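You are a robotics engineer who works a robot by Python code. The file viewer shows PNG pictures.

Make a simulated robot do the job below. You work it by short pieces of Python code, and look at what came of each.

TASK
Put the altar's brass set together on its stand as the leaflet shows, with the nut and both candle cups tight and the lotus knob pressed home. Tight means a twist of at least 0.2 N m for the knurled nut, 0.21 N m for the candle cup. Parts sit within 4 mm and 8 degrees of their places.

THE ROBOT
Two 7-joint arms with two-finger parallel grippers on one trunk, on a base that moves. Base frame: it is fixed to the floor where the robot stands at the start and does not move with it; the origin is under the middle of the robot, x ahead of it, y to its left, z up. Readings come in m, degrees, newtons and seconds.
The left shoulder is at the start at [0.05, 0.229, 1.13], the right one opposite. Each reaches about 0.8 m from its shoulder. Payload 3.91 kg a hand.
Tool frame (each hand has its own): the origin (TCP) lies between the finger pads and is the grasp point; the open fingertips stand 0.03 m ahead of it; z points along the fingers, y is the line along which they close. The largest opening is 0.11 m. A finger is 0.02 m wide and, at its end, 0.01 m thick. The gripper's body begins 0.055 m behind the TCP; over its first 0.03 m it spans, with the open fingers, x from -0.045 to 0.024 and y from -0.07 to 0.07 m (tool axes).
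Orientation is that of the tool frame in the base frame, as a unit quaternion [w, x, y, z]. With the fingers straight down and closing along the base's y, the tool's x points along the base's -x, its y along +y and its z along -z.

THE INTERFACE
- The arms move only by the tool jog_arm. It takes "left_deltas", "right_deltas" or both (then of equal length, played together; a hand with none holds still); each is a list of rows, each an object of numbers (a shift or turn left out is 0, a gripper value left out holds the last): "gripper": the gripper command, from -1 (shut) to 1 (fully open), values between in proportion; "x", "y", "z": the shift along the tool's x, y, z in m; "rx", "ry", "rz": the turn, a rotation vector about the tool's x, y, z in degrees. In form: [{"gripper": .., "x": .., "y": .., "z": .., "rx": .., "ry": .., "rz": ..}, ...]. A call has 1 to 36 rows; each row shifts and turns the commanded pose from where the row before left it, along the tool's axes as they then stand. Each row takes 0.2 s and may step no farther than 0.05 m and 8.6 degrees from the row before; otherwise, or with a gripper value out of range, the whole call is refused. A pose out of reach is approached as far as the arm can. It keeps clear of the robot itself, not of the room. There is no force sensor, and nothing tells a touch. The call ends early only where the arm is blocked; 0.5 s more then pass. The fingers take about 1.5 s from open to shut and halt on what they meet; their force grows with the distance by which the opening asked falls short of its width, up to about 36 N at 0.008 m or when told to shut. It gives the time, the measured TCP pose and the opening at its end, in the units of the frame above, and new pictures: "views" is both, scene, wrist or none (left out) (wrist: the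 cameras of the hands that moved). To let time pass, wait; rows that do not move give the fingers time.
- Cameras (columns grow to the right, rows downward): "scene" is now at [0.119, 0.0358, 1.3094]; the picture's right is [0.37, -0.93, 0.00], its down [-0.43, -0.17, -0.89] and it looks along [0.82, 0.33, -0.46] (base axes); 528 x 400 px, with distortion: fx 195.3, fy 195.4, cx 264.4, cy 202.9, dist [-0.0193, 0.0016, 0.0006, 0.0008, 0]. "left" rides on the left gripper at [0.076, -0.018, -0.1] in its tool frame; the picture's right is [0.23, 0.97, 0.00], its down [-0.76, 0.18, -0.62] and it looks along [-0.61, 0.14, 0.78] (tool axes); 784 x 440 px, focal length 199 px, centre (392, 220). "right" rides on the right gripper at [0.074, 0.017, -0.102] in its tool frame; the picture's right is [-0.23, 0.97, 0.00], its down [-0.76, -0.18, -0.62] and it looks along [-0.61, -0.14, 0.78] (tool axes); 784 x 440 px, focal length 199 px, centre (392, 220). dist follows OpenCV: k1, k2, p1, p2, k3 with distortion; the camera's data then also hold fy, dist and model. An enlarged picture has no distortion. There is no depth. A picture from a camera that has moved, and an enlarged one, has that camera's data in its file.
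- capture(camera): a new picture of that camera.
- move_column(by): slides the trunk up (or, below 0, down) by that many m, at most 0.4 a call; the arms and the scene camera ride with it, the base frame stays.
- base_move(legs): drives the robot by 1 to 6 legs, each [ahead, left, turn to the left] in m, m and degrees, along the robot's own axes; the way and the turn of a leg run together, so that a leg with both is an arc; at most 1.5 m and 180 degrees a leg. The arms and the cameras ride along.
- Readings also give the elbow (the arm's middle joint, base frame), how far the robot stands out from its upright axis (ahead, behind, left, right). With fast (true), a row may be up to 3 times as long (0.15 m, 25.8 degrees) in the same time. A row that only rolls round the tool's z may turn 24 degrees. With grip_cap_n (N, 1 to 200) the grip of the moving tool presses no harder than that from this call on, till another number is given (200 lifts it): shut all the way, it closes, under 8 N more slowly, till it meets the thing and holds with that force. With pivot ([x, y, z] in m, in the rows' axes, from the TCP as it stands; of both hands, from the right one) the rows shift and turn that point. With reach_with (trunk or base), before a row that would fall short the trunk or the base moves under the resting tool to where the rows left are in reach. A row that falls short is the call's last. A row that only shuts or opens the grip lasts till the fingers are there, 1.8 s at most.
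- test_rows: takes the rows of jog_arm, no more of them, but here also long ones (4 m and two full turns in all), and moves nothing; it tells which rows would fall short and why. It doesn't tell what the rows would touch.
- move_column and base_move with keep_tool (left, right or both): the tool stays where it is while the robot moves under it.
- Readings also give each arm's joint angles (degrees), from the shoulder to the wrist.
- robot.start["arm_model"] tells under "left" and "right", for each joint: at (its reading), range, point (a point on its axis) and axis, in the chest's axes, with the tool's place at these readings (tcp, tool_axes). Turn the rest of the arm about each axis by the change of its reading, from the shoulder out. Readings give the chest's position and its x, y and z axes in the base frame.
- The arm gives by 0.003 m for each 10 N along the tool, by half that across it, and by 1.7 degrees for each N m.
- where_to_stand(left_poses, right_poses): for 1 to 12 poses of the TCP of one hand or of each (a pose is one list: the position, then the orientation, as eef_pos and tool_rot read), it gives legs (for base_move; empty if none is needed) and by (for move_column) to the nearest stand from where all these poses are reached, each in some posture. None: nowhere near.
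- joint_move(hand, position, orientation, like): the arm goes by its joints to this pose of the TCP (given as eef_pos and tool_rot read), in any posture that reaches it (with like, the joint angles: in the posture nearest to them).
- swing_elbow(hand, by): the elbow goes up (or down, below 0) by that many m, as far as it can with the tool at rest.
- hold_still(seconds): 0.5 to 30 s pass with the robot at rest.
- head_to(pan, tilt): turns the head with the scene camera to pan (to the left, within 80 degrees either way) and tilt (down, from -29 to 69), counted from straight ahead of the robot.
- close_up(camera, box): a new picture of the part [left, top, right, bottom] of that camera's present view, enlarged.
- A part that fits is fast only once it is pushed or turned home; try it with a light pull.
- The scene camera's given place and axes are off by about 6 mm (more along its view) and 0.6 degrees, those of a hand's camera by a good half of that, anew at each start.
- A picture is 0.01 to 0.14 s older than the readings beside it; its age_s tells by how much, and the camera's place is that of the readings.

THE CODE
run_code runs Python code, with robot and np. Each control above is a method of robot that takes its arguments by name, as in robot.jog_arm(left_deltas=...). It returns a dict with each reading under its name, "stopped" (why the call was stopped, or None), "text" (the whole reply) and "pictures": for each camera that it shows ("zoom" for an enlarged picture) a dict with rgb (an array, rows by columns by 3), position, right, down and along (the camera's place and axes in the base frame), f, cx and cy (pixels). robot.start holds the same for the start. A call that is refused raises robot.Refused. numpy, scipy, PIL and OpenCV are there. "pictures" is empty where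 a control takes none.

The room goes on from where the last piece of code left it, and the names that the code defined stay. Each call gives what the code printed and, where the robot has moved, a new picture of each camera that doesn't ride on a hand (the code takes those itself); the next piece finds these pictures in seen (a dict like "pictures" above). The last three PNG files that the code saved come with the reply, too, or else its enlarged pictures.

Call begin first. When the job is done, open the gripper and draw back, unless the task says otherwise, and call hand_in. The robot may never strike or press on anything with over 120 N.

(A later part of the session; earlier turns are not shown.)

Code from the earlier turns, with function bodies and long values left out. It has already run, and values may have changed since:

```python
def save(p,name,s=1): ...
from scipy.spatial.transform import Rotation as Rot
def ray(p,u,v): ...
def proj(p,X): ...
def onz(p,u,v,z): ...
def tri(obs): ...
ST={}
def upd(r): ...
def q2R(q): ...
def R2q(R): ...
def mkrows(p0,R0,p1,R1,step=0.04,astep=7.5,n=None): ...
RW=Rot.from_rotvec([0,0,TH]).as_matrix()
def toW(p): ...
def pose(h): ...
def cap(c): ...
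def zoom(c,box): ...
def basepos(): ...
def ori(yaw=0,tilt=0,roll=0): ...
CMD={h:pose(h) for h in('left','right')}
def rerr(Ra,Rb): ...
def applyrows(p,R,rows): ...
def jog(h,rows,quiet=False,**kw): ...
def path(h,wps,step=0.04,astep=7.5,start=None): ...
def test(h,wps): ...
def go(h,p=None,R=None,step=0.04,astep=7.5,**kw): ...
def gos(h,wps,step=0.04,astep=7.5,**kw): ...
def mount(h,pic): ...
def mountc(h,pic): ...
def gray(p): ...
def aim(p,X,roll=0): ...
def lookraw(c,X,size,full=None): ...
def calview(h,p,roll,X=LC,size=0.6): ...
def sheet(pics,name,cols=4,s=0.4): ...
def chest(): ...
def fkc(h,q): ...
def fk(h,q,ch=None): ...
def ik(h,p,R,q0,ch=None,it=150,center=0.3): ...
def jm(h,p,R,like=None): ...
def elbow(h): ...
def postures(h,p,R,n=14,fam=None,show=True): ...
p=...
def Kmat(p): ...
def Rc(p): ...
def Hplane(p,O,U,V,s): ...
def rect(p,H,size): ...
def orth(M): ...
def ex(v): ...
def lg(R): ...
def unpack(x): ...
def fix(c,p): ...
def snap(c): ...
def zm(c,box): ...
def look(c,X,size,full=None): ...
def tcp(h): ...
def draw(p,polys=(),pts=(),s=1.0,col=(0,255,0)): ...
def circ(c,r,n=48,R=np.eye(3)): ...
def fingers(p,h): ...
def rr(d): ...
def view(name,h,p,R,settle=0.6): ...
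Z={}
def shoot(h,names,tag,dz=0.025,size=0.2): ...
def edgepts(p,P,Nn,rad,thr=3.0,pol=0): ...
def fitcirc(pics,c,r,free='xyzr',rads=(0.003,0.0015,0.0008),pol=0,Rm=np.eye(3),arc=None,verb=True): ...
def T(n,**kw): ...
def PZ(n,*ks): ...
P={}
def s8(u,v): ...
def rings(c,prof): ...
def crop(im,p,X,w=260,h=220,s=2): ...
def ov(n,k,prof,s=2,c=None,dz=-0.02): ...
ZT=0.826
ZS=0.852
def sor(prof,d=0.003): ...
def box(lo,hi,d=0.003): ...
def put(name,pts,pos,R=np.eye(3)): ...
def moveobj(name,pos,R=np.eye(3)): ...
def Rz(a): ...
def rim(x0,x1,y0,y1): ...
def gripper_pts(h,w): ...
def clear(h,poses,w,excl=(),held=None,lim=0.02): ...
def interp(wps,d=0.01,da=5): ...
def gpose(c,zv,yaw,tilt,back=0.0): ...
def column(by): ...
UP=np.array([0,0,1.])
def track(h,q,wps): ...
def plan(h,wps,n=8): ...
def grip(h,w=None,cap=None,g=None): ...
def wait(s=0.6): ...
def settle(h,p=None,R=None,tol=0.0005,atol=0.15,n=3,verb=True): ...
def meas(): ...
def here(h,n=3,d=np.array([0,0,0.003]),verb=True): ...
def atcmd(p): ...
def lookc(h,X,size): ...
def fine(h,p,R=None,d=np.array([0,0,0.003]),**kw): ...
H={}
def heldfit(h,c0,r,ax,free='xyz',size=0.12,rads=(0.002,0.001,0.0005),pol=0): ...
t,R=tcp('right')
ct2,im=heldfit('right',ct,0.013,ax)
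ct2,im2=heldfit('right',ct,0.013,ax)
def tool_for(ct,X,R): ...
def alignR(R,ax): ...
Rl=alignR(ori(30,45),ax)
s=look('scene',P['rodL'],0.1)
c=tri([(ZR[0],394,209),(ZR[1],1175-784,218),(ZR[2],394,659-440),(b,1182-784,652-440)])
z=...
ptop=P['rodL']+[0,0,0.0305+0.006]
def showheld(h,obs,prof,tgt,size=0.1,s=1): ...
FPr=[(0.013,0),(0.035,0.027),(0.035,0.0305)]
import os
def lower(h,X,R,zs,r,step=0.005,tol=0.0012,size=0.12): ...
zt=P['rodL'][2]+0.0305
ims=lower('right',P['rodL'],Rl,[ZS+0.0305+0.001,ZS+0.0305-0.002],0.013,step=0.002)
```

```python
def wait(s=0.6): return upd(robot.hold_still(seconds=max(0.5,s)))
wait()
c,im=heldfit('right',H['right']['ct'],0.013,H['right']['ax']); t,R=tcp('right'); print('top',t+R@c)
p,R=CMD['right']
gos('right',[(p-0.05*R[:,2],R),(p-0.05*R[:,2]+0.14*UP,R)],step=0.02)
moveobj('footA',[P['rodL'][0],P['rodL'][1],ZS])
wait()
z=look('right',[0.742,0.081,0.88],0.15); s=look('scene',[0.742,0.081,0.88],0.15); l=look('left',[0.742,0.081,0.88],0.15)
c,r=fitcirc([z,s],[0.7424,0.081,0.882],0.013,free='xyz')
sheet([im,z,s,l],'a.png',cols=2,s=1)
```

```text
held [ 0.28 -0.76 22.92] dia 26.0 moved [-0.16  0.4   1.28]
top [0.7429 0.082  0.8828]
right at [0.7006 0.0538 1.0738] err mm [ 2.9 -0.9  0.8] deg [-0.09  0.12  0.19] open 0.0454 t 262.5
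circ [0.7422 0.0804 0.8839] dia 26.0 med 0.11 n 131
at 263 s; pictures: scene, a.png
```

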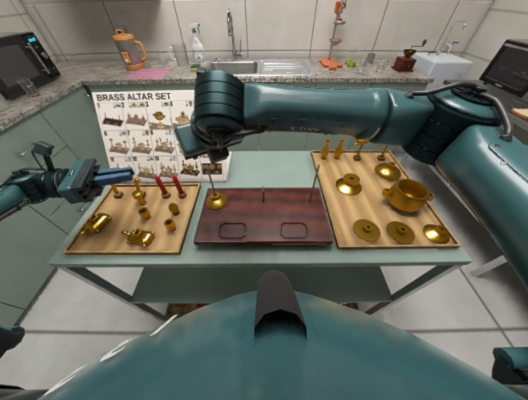

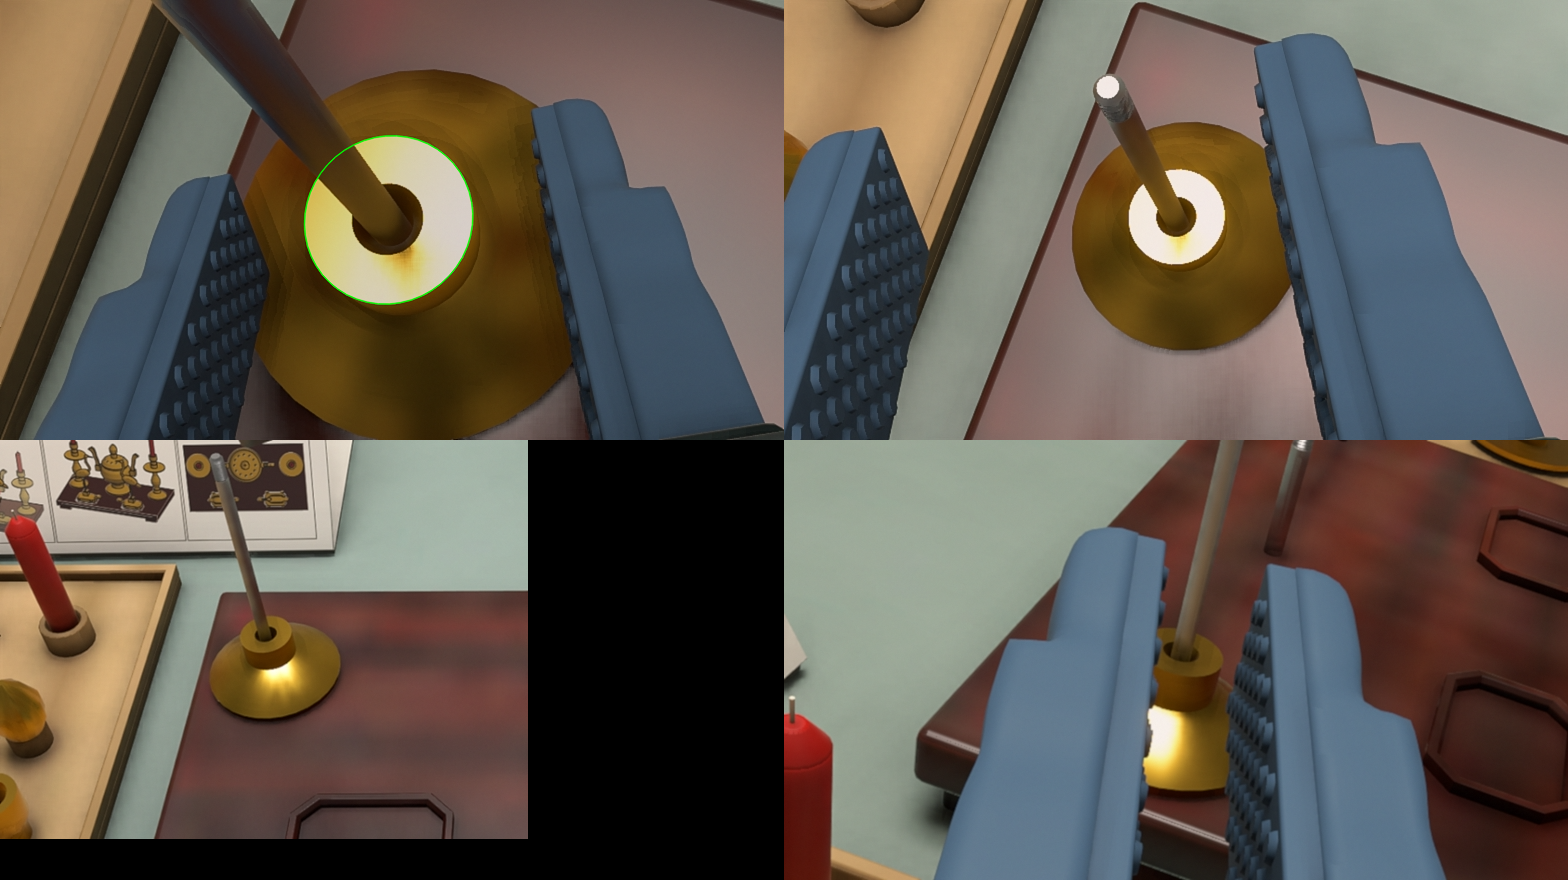

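```python
ZC=[];ZRr=[]
for p,R in [((0.70,-0.02,1.06),ori(15,45)),((0.72,-0.10,1.06),ori(10,40)),((0.69,-0.17,1.06),ori(10,45)),((0.72,-0.23,1.06),ori(0,40)),((0.68,-0.28,1.06),ori(0,45))]:
    go('right',p,R,quiet=True); wait()
    ZC.append(look('right',P['rodC'],0.05)); ZRr.append(look('right',P['rodR'],0.05))
sheet([draw(z,[circ(P['rodC']+[0,0,0.002],0.003)])[120:320,242:542] for z in ZC]+[draw(z,[circ(P['rodR']+[0,0,0.002],0.002)])[120:320,242:542] for z in ZRr],'a.png',cols=5,s=1.25)
pg,Rg=gpose(P['footB'],0.8465,-25,45,0.002)
pl,Rl=gpose(P['rodR'],0.8465-ZT+ZS,0,45,0.002)
print(clear('right',interp([(pg+0.1*UP,Rg),(pg,Rg)]),0.046))
print(test('right',[(pg+0.19*UP,Rg),(pg,Rg),(pg+0.19*UP,Rg),(pl+0.165*UP,Rl),(pl,Rl)]),ST['right_joint angles'])
res=plan('right',[(pg+0.19*UP,Rg),(pg,Rg),(pg+0.19*UP,Rg),(pl+0.165*UP,Rl),(pl,Rl)])
```

```text
{'fing-footB': np.float64(7.8), 'fing-rims': np.float64(17.2)}
every row is in reach [89.6, 59.3, -81.4, 132.6, -127.7, 83.0, 73.7]
margin 11 [  57.  107.  -55.  127.   61.  -60. -120.] -> [  62.   41.  -82.  115.   23.  -77. -102.] elbow z 1.05
margin 3 [  76.  104.  -70.  127. -120.   65.   57.] -> [  73.   42.  -95.  115. -154.   74.   86.] elbow z 1.09
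margin 2 [  39.  112.  -42.  127. -117.   53.   64.] -> [  68.   42.  -89.  115. -156.   75.   83.] elbow z 1.07
margin -67 [  29.  117.  -36.  127.   63.  -46. -111.] -> [-66. 147.  42. 116.  32. -57. -61.] elbow z 1.18
at 271 s; pictures: scene, a.png
```

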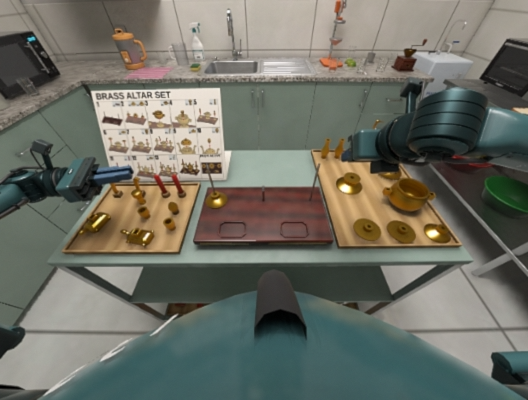

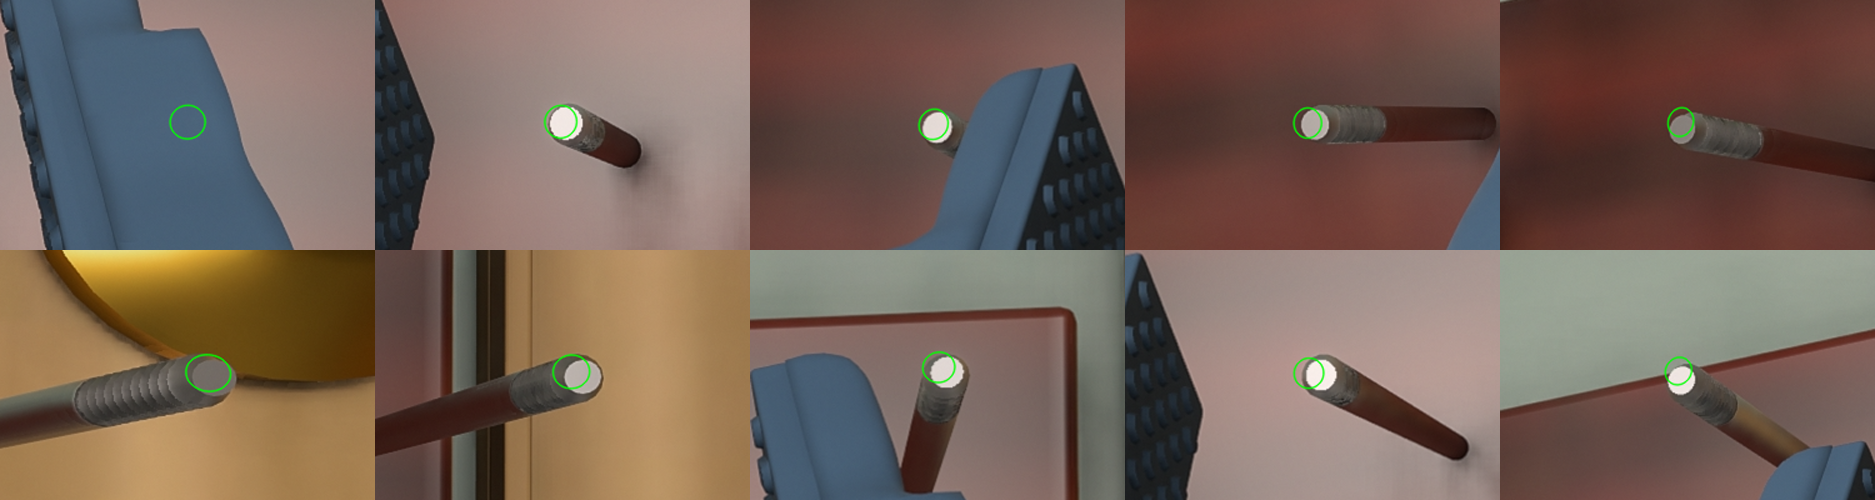

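```python
P['rodC']=fitcirc(ZC[1:],P['rodC']+[-0.0003,-0.0007,0.002],0.003,free='xyzr',rads=(0.0015,0.001),pol=-1)[0]
P['rodR']=fitcirc(ZRr[1:],P['rodR']+[-0.0003,-0.001,0.002],0.002,free='xyzr',rads=(0.0015,0.001),pol=-1)[0]
print(P['rodL'],(P['rodL']+P['rodR'])/2)
def pick(h,name,r,zv,yaw,tilt,w,back=0.002,cap=20,hover=0.04,size=0.14,ztop=None,lift=0.03,hgt=None,pol=0):
    c=P[name].copy(); pg,Rg=gpose(c,zv,yaw,tilt,back)
    go(h,pg+hover*UP,Rg,step=0.025); wait()
    z=lookc(h,c,size); c,_=fitcirc([z],c,r,free='xy',pol=pol); pg,Rg=gpose(c,zv,yaw,tilt,back)
    gos(h,[(pg+0.01*UP,Rg)],step=0.012,quiet=True); wait()
    z=lookc(h,c,size); c,_=fitcirc([z],c,r,free='xyz',rads=(0.002,0.001,0.0005),pol=pol); dz=np.clip(c[2]-P[name][2],-0.002,0.002)
    pg,Rg=gpose(c,zv+dz,yaw,tilt,back); go(h,pg,Rg,step=0.005); wait()
    t,R=tcp(h); ax=R.T@UP; ct0,im0=heldfit(h,R.T@(c-t),r,ax,size=size,pol=pol)
    grip(h,g=-1,cap=cap); wait()
    ct1,im1=heldfit(h,ct0,r,ax,size=size,pol=pol)
    go(h,pg+lift*UP,step=0.006); wait()
    ct2,im2=heldfit(h,ct1,r,ax,size=size,pol=pol)
    H[h]=dict(ct=ct2,ax=ax,hgt=hgt,name=name,r=r); return [im0,im1,im2]
pg,Rg=gpose(P['footB'],0.8465,-25,45,0.002)
go('right',pg+0.15*UP,Rg)
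P['footB'][2]=0.8568
ims=pick('right','footB',0.013,0.8465,-25,45,0.046,hgt=0.0305)
sheet(ims+[look('scene',P['footB'],0.2)],'a.png',cols=2,s=1)
```

```text
circ [ 0.7421 -0.065   0.9165] dia 6.0 med 0.15 n 262
circ [ 0.7414 -0.2111  0.9941] dia 4.0 med 0.09 n 256
[0.7424 0.081  0.9951] [ 0.7419 -0.0651  0.9946]
right at [ 0.6161 -0.5587  1.0277] err mm [ 0.3 -0.3  2.9] deg [-0.26 -0.07  0.04] open 0.0454 t 272.7
right at [ 0.6181 -0.5591  0.9192] err mm [ 2.3 -0.7  4.4] deg [-0.3  -0.17  0.04] open 0.0454 t 274.1
circ [ 0.6289 -0.5641  0.8568] dia 26.0 med 0.25 n 72
circ [ 0.6306 -0.5637  0.8534] dia 26.0 med 0.02 n 72
right at [ 0.6152 -0.559   0.8759] err mm [-0.7 -2.1  3.1] deg [-0.26 -0.07  0.04] open 0.0454 t 277.4
  held [-1.9  -0.36 26.7 ] dia 26.0 moved [-0.07 -1.98  2.68]
right opening 0.0241 None
  held [-1.57 -0.32 27.44] dia 26.0 moved [ 0.67 -0.35 -0.28]
right at [ 0.6141 -0.5566  0.906 ] err mm [-1.8  0.3  3.2] deg [-0.17  0.01  0.19] open 0.024 t 281.0
  held [-1.54 -0.35 27.4 ] dia 26.0 moved [0.   0.03 0.05]
at 282 s; pictures: scene, a.png
```

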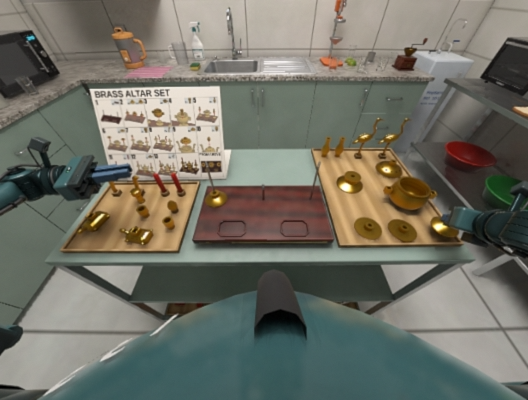

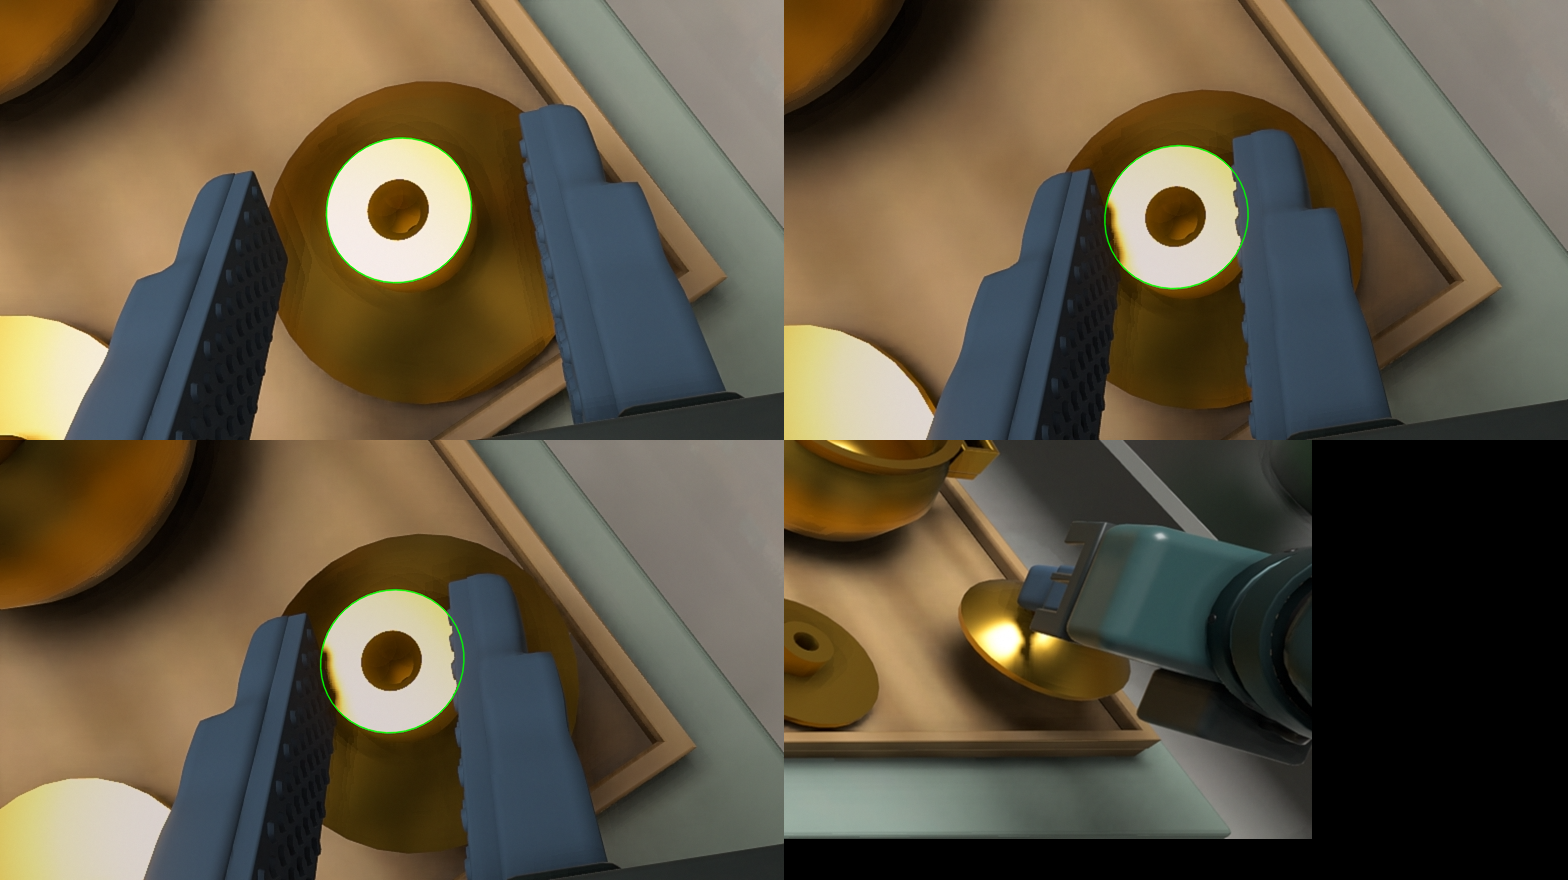

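```python
def heldtilt(h,r2,d2,size=0.16,rads=(0.002,0.001,0.0005),arc=None):
    ct=H[h]['ct']; ax=H[h]['ax']; t,R=tcp(h); z=look(h,t+R@(ct-ax*d2),size); t,R=z['tcp']; a=R@ax
    Rm=Rot.align_vectors([a],[UP])[0].as_matrix(); c0=t+R@(ct-ax*d2)
    c,rr=fitcirc([z],c0,r2,free='xy',rads=rads,Rm=Rm,verb=False,arc=arc)
    print('  lower circle off',np.round((c-c0)*1000,2),'deg',np.round(np.degrees((c-c0)[:2]/d2),2))
    return draw(z,[circ(c,rr,48,Rm)])
im=heldtilt('right',0.035,0.0265)
save(im,'a.png',1.5)
```

```text
lower circle off [-1.03 -0.22  0.  ] deg [-2.23 -0.48]
at 282 s; pictures: a.png
```

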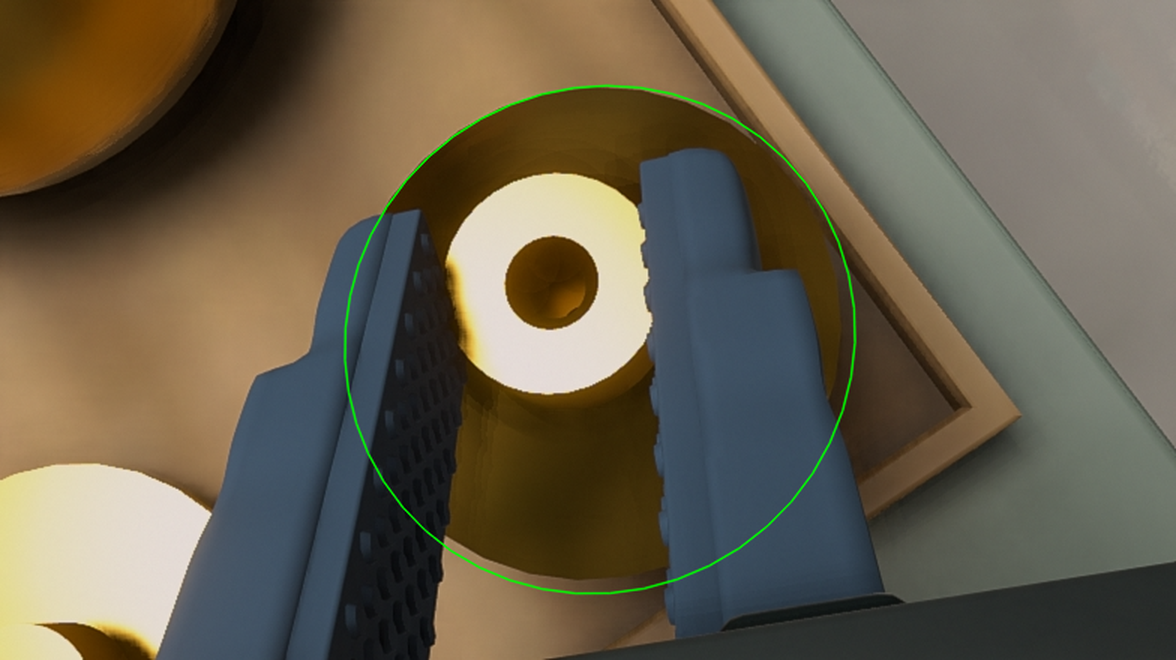

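```python
def heldtilt(h,r2,d2,size=0.16,rads=(0.003,0.0015,0.0005),arc=None,free='xyr'):
    ct=H[h]['ct']; ax=H[h]['ax']; t,R=tcp(h); z=look(h,t+R@(ct-ax*d2),size); t,R=z['tcp']; a=R@ax
    Rm=Rot.align_vectors([a],[UP])[0].as_matrix(); c0=t+R@(ct-ax*d2)
    c,rr=fitcirc([z],c0,r2,free=free,rads=rads,Rm=Rm,verb=False,arc=arc)
    print('  lower circle off',np.round((c-c0)*1000,2),'dia',round(rr*2000,2),'deg',np.round(np.degrees((c-c0)[:2]/d2),2))
    return draw(z,[circ(c,rr,48,Rm)])
im=heldtilt('right',0.0338,0.0265)
for n,k in(('footB','r3'),('footA','r2')):
    z=Z[n][k]; c,_=fitcirc([z],P[n],0.013,free='xyz'); c2_,r=fitcirc([z],c-[0,0,0.0265],0.034,free='xyr'); print((c2_-c)*1000)
save(im,'a.png',1.5)
```

```text
lower circle off [ 0.11 -0.04  0.  ] dia 67.86 deg [ 0.24 -0.08]
circ [ 0.6303 -0.5656  0.8555] dia 26.0 med 0.02 n 62
circ [ 0.6303 -0.5658  0.829 ] dia 67.9 med 0.05 n 61
[ -0.0431  -0.1591 -26.5   ]
circ [ 0.9364 -0.3304  0.8584] dia 26.0 med 0.03 n 72
circ [ 0.936  -0.331   0.8319] dia 68.8 med 0.12 n 60
[ -0.3909  -0.6285 -26.5   ]
at 282 s; pictures: a.png
```

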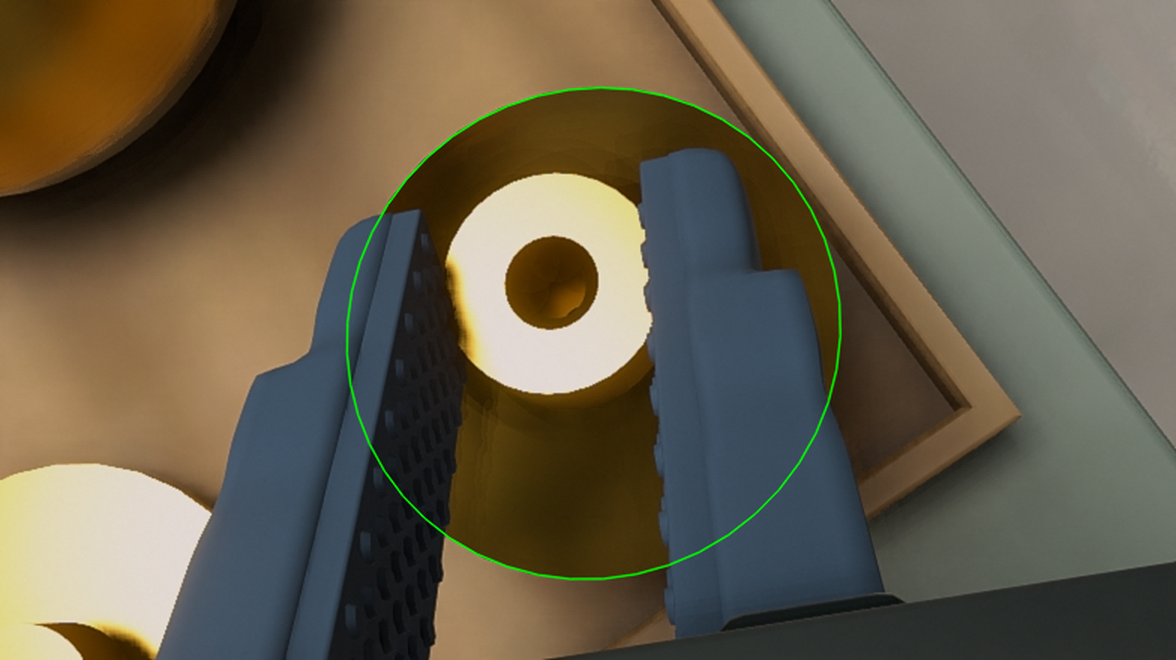

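```python
IC={h:tcp(h) for h in CMD}; B={h:(np.zeros(3),np.eye(3)) for h in CMD}
def sync(h): CMD[h]=(IC[h][0]+B[h][0],B[h][1]@IC[h][1])
for h in CMD: sync(h)
def jog(h,rows,quiet=False,**kw):
    for i in range(0,len(rows),36):
        ch=rows[i:i+36]
        r=upd(robot.jog_arm(**{h+'_deltas':ch},**kw))
        IC[h]=applyrows(*IC[h],ch); sync(h)
        p,R=pose(h); e=p-CMD[h][0];er=rerr(R,CMD[h][1])
        if r['stopped']:
            print('STOPPED',r['stopped']); print(r['text']); IC[h]=(p,R); B[h]=(np.zeros(3),np.eye(3)); sync(h); raise RuntimeError('stopped')
    if not quiet: print(h,'at',p,'err mm',np.round(e*1000,1),'deg',np.round(er,2),'open',ST[h+'_opening'],'t',ST['t'])
    return r
def path(h,wps,step=0.04,astep=7.5,start=None):
    p,R=IC[h]; rows=[]
    for w in wps:
        p1=p if w[0] is None else np.array(w[0],float)-B[h][0]; R1=R if w[1] is None else B[h][1].T@w[1]
        rows+=mkrows(p,R,p1,R1,step,astep); p,R=p1,R1
    return rows
def jm(h,p,R,like=None):
    p=np.array(p,float)
    kw=dict(hand=h,position=[float(v) for v in RW@p],orientation=R2q(RW@R))
    if like is not None: kw['like']=[float(v) for v in like]
    r=upd(robot.joint_move(**kw)); IC[h]=(p,R.copy()); B[h]=(np.zeros(3),np.eye(3)); sync(h)
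    pp,RR=pose(h); print(h,'jm',pp,np.round((pp-p)*1000,1),np.round(rerr(RR,R),2),ST[h+'_joint angles'],r['stopped'],'t',ST['t'])
    if r['stopped']: print(r['text']); IC[h]=(pp,RR); sync(h); raise RuntimeError('stopped')
    return r
def here(h,n=3,d=np.array([0,0,0.003]),verb=True,rot=0.6):
    p0,R0=CMD[h]; ps=[];rs=[]
    for i in range(n):
        if i: gos(h,[(p0+d,R0),(p0+d,R0),(p0,R0)],quiet=True)
        wait(0.6); pm,Rm=tcp(h); ps.append(pm); rs.append(lg(Rm@R0.T))
    pm=np.mean(ps,0); dr=np.mean(rs,0)
    if verb: print('  bias',np.round((pm-p0)*1000,1),np.round(np.degrees(dr),2),'sd',np.round(np.std(ps,0)*1000,1))
    B[h]=(pm-IC[h][0],ex(rot*dr)@B[h][1]); sync(h); return pm,ex(dr)@R0
def column(by):
    r=upd(robot.move_column(by=by)); wait()
    for h in CMD:
        IC[h]=(tcp(h)[0]-B[h][0],IC[h][1]); sync(h)
    print('chest',chest()[0],r['stopped'])
def over(h,X,R,n=(4,3),tol=0.0005):
    """bring the held part's top centre to X"""
    p=tool_for(H[h]['ct'],X,R)
    go(h,p,R,step=0.01,quiet=True)
    for k in n:
        pm,Rm=here(h,k); e=pm+Rm@H[h]['ct']-X; print('  part off',np.round(e*1000,1),'tilt',np.round(np.degrees((Rm@H[h]['ax'])[:2]),2))
        if np.abs(e[:2]).max()<tol and np.abs(np.degrees((Rm@H[h]['ax'])[:2])).max()<0.25: break
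        fine(h,p,R,quiet=True)
ct=H['right']['ct']; Rl=alignR(ori(0,45),H['right']['ax'])
ptop=P['rodR']+[0,0,0.0305+0.006]
p,R=CMD['right']
gos('right',[(p+0.12*UP,R),(tool_for(ct,[0.76,-0.42,1.06],Rl),ori(-10,45)),(tool_for(ct,ptop+0.025*UP,Rl),Rl)],step=0.025,astep=4)
over('right',ptop,Rl)
heldfit('right',ct,0.013,H['right']['ax'])
FPr=[(0.013,0),(0.034,0.0265),(0.034,0.0305)]
sheet(showheld('right',['left','scene'],FPr,P['rodR']),'a.png',cols=2,s=1.25)
```

```text
right at [ 0.7265 -0.2115  1.0772] err mm [ 3.5 -0.1  1.2] deg [-0.26  0.25 -0.06] open 0.024 t 286.5
  bias [ 2.1  0.3 -0.1] [-0.15  0.27 -0.21] sd [0.2 0.2 0.3]
  part off [ 2.   0.1 -0.2] tilt [0.27 0.14]
  bias [ 0.7 -1.8  0.6] [-0.21 -0.23 -0.28] sd [0.2 0.2 0.2]
  part off [ 0.8 -2.   0.7] tilt [-0.23  0.21]
  held [-1.46 -0.36 27.35] dia 26.0 moved [0.02 0.01 0.09]
  top [ 0.7401 -0.2115  1.0306] off [-1.2 -0.4 36.5] tilt [-0.06 -0.12]
at 300 s; pictures: scene, a.png
```

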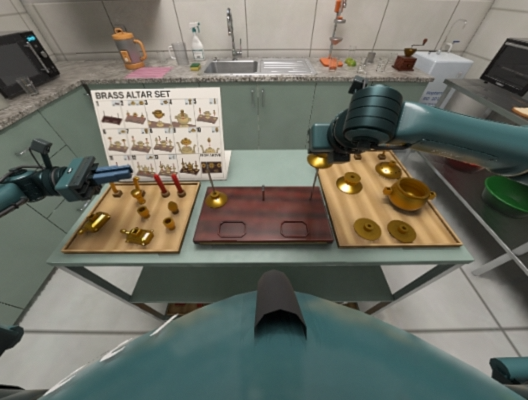

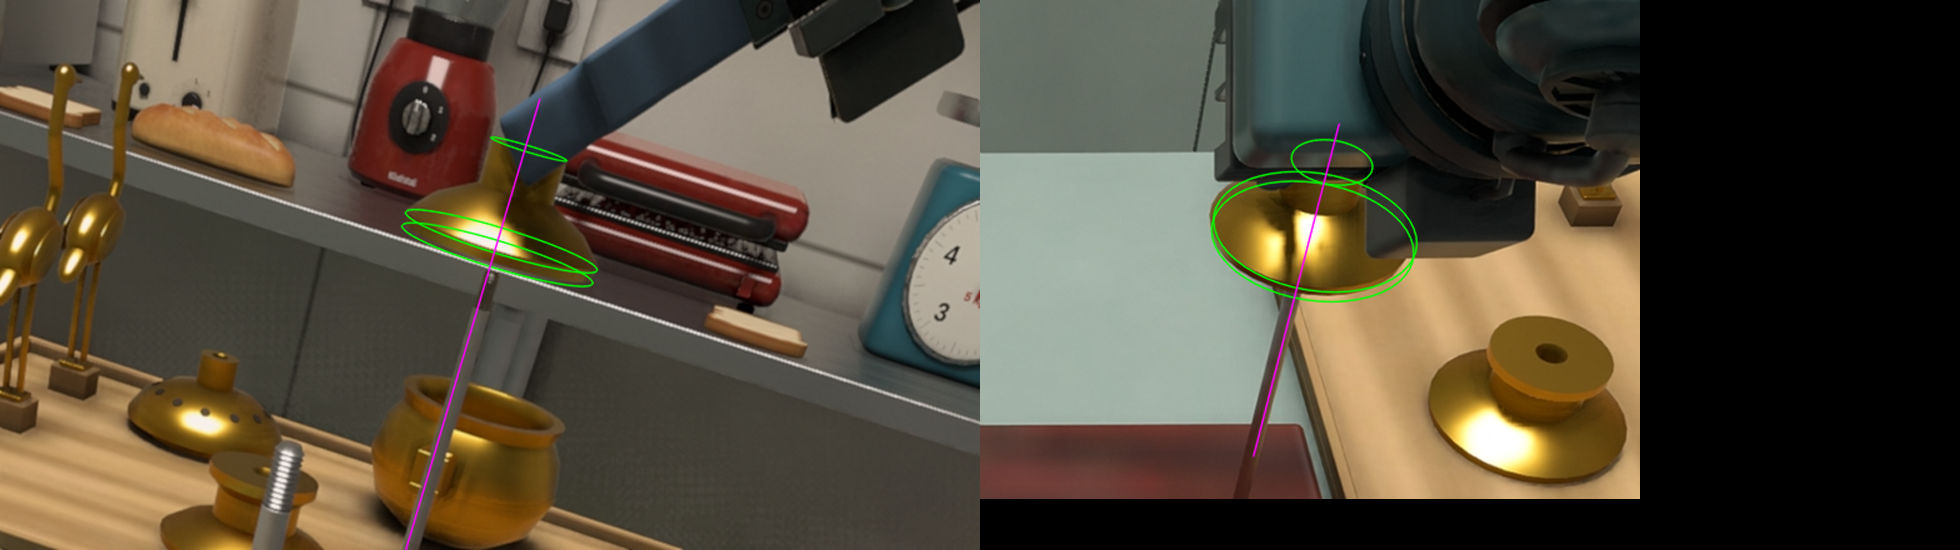

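```python
zt=P['rodR'][2]+0.0305
ims=lower('right',P['rodR'],Rl,[zt-0.004,zt-0.015,zt-0.04,zt-0.09,ZS+0.0305+0.005,ZS+0.0305+0.001],0.013)
sheet(ims[-2:]+[look('left',[0.742,-0.21,0.87],0.15),look('scene',[0.742,-0.21,0.87],0.15)],'a.png',cols=2,s=1)
```

```text
right at [ 0.7229 -0.2113  1.0412] err mm [-0.1  0.2  0.2] deg [ 0.11 -0.17  0.11] open 0.024 t 300.4
  held [-1.47 -0.37 27.36] dia 26.0 moved [0.02 0.03 0.08]
  top [ 0.7414 -0.2112  1.0205] off [ 0. -0. -0.]
right at [ 0.7236 -0.2103  1.0302] err mm [0.6 1.1 0.2] deg [ 0.12 -0.06  0.11] open 0.024 t 301.7
  held [-1.46 -0.36 27.35] dia 26.0 moved [0.02 0.02 0.09]
  top [ 0.7418 -0.2103  1.0097] off [0.4 0.8 0.1]
right at [ 0.7229 -0.2112  1.0044] err mm [-0.1  0.3 -0.6] deg [ 0.12 -0.06  0.11] open 0.024 t 303.6
  held [-1.47 -0.37 27.38] dia 26.0 moved [0.03 0.03 0.06]
  top [ 0.741  -0.2106  0.9841] off [-0.4  0.5 -0.5]
right at [ 0.7221 -0.211   0.9547] err mm [-0.9  0.4 -0.3] deg [ 0.   -0.15  0.06] open 0.024 t 306.5
  held [-1.48 -0.36 27.39] dia 26.0 moved [0.03 0.01 0.05]
  top [ 0.7411 -0.2111  0.9342] off [-0.3  0.  -0.4]
right at [ 0.7224 -0.2105  0.9084] err mm [-0.6  0.9  0.5] deg [ 0.12 -0.06  0.11] open 0.024 t 309.3
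  held [-1.45 -0.37 27.35] dia 26.0 moved [0.02 0.03 0.1 ]
  top [ 0.7409 -0.2106  0.8877] off [-0.5  0.5  0.2]
right at [ 0.7222 -0.2116  0.9038] err mm [-0.8 -0.2 -0.1] deg [ 0.12 -0.06  0.11] open 0.024 t 310.3
  held [-1.51 -0.35 27.42] dia 26.0 moved [0.04 0.01 0.01]
  top [ 0.7401 -0.2111  0.884 ] off [-1.3  0.   0.5]
at 311 s; pictures: scene, a.png
```

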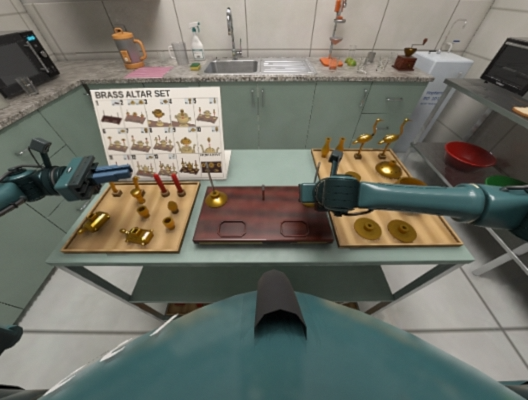

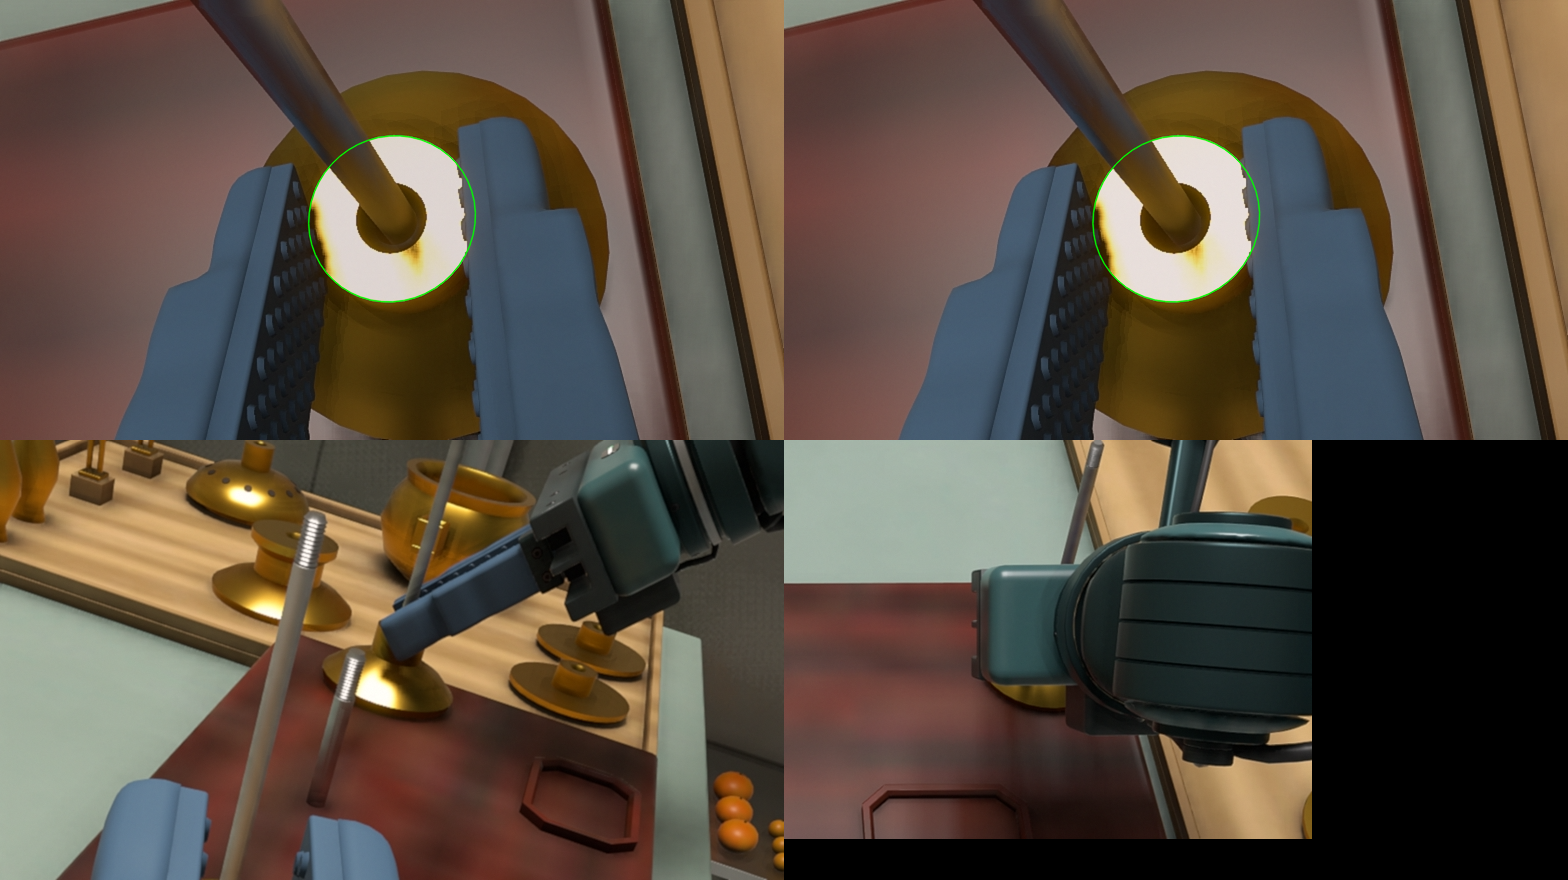

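```python
def release(h,w,back=0.05,up=0.14,step=0.02):
    grip(h,w); wait(); p,R=CMD[h]
    gos(h,[(p-back*R[:,2],R),(p-back*R[:,2]+up*UP,R)],step=step); wait()
lower('right',P['rodR'],Rl,[ZS+0.0305-0.001],0.013,step=0.002)
release('right',0.046)
moveobj('footB',[P['rodR'][0],P['rodR'][1],ZS])
z=look('right',[0.742,-0.211,0.88],0.15); s=look('scene',[0.742,-0.211,0.88],0.15)
c,r=fitcirc([z,s],[0.7414,-0.211,0.883],0.013,free='xyz')
pg,Rg=gpose(P['ped'],0.848,0,40,0.002)
pl,Rl=gpose(P['rodC'],0.848-ZT+ZS,15,40,0.002)
print(clear('right',interp([(pg+0.1*UP,Rg),(pg,Rg)]),0.075),clear('right',interp([(pl+0.1*UP,Rl),(pl,Rl)]),0.075))
res=plan('right',[(pg+0.19*UP,Rg),(pg,Rg),(pg+0.19*UP,Rg),(pl+0.165*UP,Rl),(pl,Rl)])
sheet([z,s],'a.png',cols=2,s=1); print(ST['right_joint angles'])
```

```text
right at [ 0.7229 -0.2121  0.9032] err mm [-0.2 -0.7  1.3] deg [ 0.12 -0.06  0.11] open 0.024 t 311.3
  held [-1.5  -0.35 27.41] dia 26.0 moved [0.04 0.01 0.02]
  top [ 0.7413 -0.211   0.8829] off [-0.1  0.1  1.4]
right opening 0.046 None
right at [ 0.6875 -0.2095  1.078 ] err mm [-0.   1.7  0.9] deg [-0.03 -0.04  0.17] open 0.046 t 315.7
circ [ 0.7405 -0.2115  0.8822] dia 26.0 med 0.11 n 101
{'fing-ped': np.float64(10.5), 'body-bowl': np.float64(15.7)} {}
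margin 36 [  91.   55.  -83.   96.   65.  -68. -136.] -> [  80.   20. -100.  102.   38.  -68.  -99.] elbow z 1.1
margin 23 [  92.   56.  -84.   96. -115.   67.   44.] -> [  84.   19. -104.  102. -141.   66.   84.] elbow z 1.1
margin -50 [  58.  -19.   33.   96.  -26. -101.  147.] -> [ 15. -23. -16. 102. -21. -83. 172.] elbow z 0.89
[88.2, 44.1, -77.7, 128.0, -129.2, 92.6, 79.0]
at 316 s; pictures: scene, a.png
```

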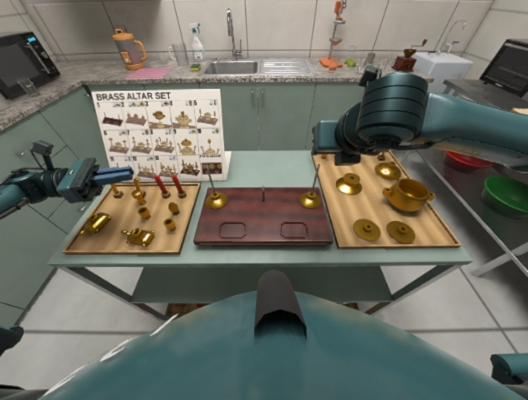

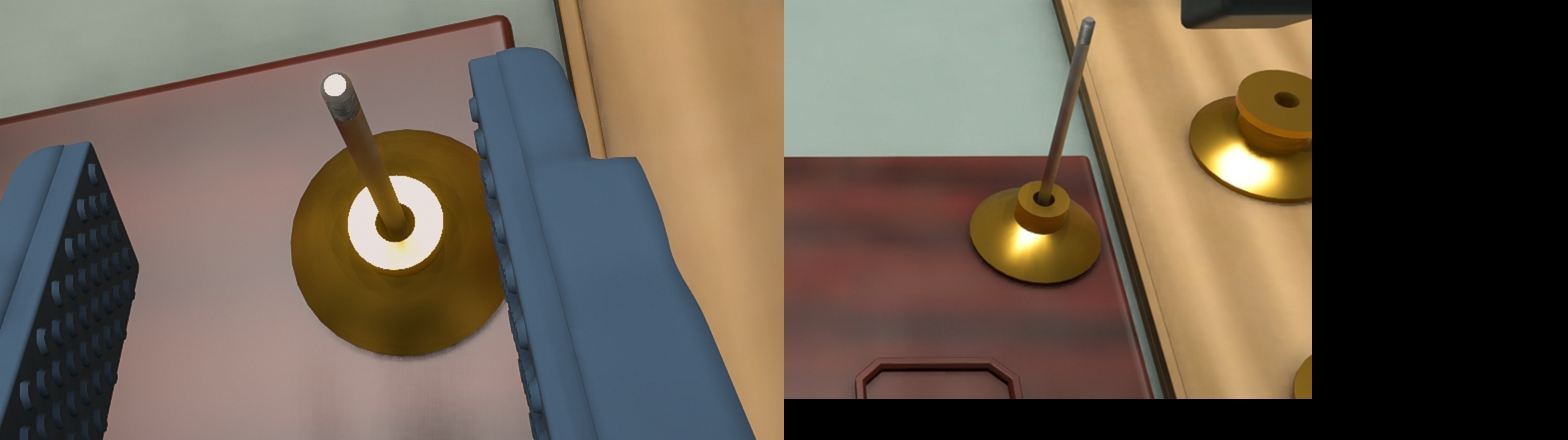

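```python
def resync(h):
    p,R=CMD[h]; jm(h,p+0.01*UP,R,ST[h+'_joint angles'])
go('right',pg+0.2*UP,Rg); resync('right'); grip('right',0.075)
go('right',pg+0.08*UP,Rg)
ims=pick('right','ped',0.027,0.848,0,40,0.075,hgt=0.0385,size=0.16,cap=25)
ims.append(heldtilt('right',0.045,0.035,size=0.2))
sheet(ims,'a.png',cols=2,s=1)
```

```text
right at [ 0.8198 -0.3693  1.0769] err mm [-0.3 -0.6 -0.5] deg [ 0.28 -0.14  0.2 ] open 0.046 t 317.9
right jm [ 0.8198 -0.3697  1.0876] [-0.4 -1.1  0.2] [ 0.24 -0.13  0.31] [89.0, 54.6, -75.6, 94.6, -114.9, 72.3, 40.8] None t 318.5
right opening 0.0748 None
right at [ 0.8216 -0.3701  0.9578] err mm [ 1.4 -1.4  0.4] deg [ 0.24 -0.13  0.31] open 0.0748 t 320.5
right at [ 0.8232 -0.3691  0.9177] err mm [ 3.  -0.4  0.3] deg [ 0.24 -0.13  0.31] open 0.0748 t 321.4
circ [ 0.8309 -0.3677  0.8645] dia 54.0 med 0.16 n 72
circ [ 0.8323 -0.3679  0.8668] dia 54.0 med 0.03 n 72
right at [ 0.8191 -0.3687  0.8807] err mm [ 0.4 -0.8  1.3] deg [ 0.24 -0.13  0.31] open 0.0748 t 324.4
  held [ 2.44 -0.37 18.97] dia 54.0 moved [ 0.62 -0.92  0.69]
right opening 0.0539 None
  held [ 2.18 -0.35 19.15] dia 54.0 moved [-0.08 -0.01 -0.3 ]
right at [ 0.8175 -0.3673  0.9099] err mm [-1.1  0.6  0.5] deg [-0.02  0.02  0.09] open 0.0539 t 328.7
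  held [ 2.18 -0.36 19.15] dia 54.0 moved [-0.    0.01 -0.01]
  lower circle off [-0.03 -0.03  0.  ] dia 89.67 deg [-0.05 -0.04]
at 329 s; pictures: scene, a.png
```

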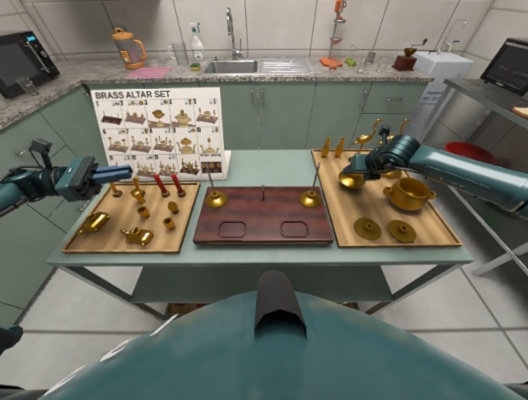

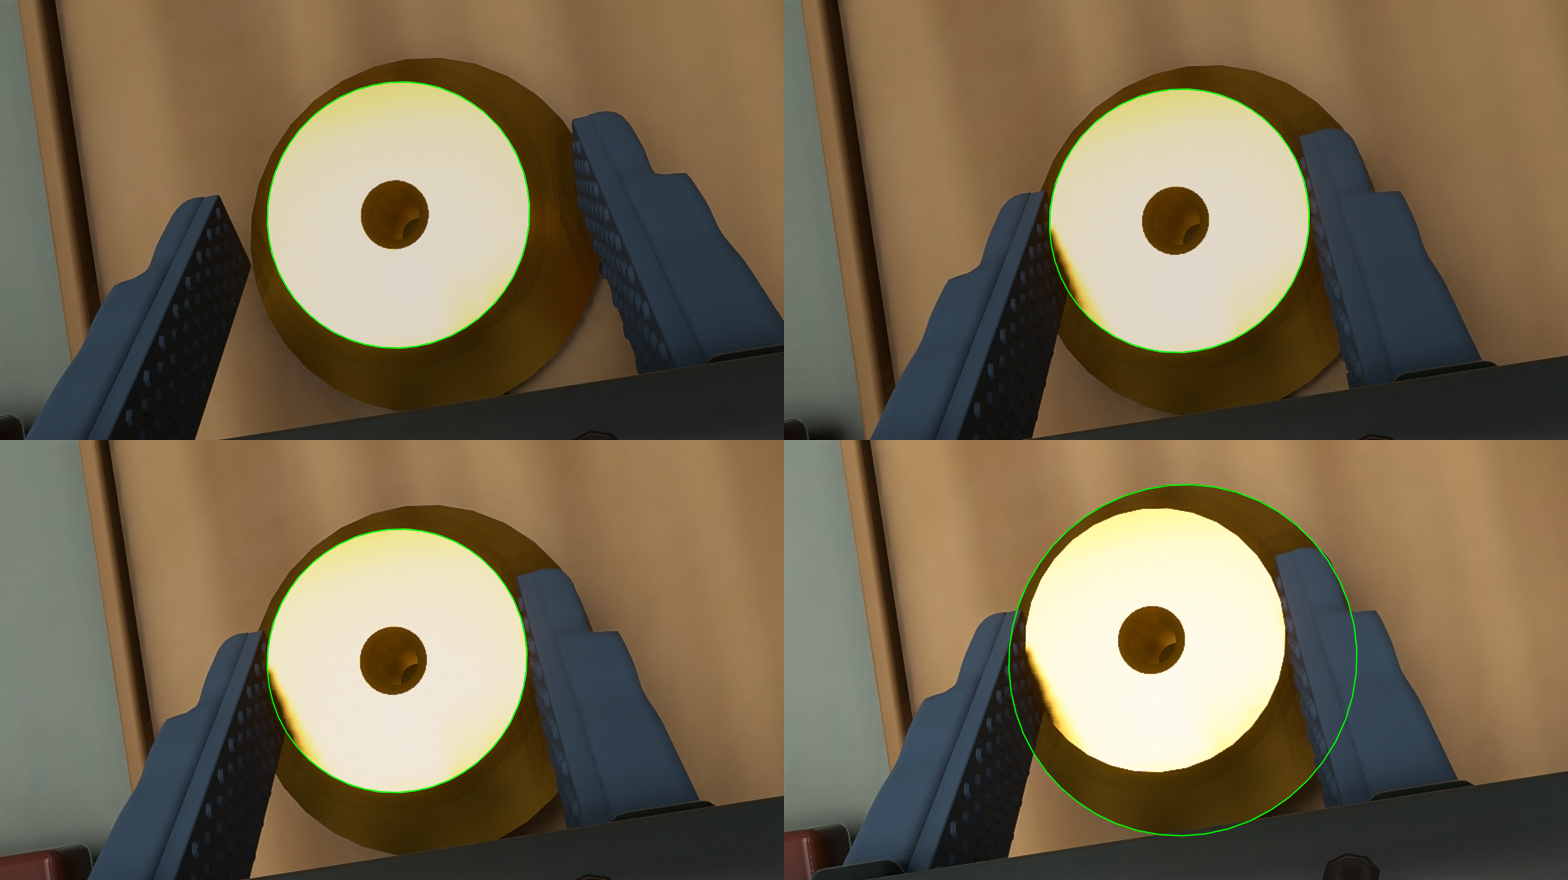

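```python
c7,_=heldfit('right',H['right']['ct'],0.007,H['right']['ax'],size=0.1)
pm,Rm=here('right',3); print('top z at grasp',(pm+Rm@H['right']['ct'])[2]-0.03,(pm+Rm@c7)[2]-0.03)
ct=H['right']['ct']; Rl=alignR(ori(15,40),H['right']['ax'])
hg=0.0405
ptop=P['rodC']+[0,0,hg+0.006]
p,R=CMD['right']
gos('right',[(tool_for(ct,[0.83,-0.369,1.07],R),R),(tool_for(ct,[0.75,-0.08,1.07],Rl),Rl),(tool_for(ct,ptop+0.025*UP,Rl),Rl)],step=0.025,astep=4)
over('right',ptop,Rl)
heldfit('right',ct,0.027,H['right']['ax'],size=0.16); heldtilt('right',0.045,0.035,size=0.2)
PPr=[(0.027,0),(0.045,0.035),(0.045,0.0385)]
sheet(showheld('right',['left','scene'],PPr,P['rodC']),'a.png',cols=2,s=1.25)
```

```text
held [ 2.42 -0.31 18.77] dia 14.0 moved [-0.06 -0.05  0.44]
  bias [-0.7 -0.7  0.2] [-0.07  0.05  0.08] sd [0.3 0.4 0.3]
top z at grasp 0.8663224265283941 0.8667670251436121
right at [ 0.7286 -0.0703  1.0021] err mm [-0.1 -1.3  0.9] deg [ 0.16 -0.07  0.1 ] open 0.0539 t 338.0
  bias [ 1.2  0.6 -1. ] [ 0.14  0.09 -0.03] sd [0.1 0.2 0.3]
  part off [ 1.2  0.6 -1. ] tilt [ 0.09 -0.14]
  bias [-1.1 -0.1  0.1] [ 0.1   0.07 -0.06] sd [0.6 1.  0.2]
  part off [-1.2 -0.   0.1] tilt [ 0.07 -0.1 ]
  held [ 2.18 -0.35 19.17] dia 54.0 moved [ 0.02 -0.   -0.01]
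  lower circle off [-0.   -0.02  0.  ] dia 89.65 deg [-0.   -0.03]
  top [ 0.7427 -0.0637  0.9637] off [ 0.6  1.3 47.2] tilt [-0.02 -0.08]
at 351 s; pictures: scene, a.png
```

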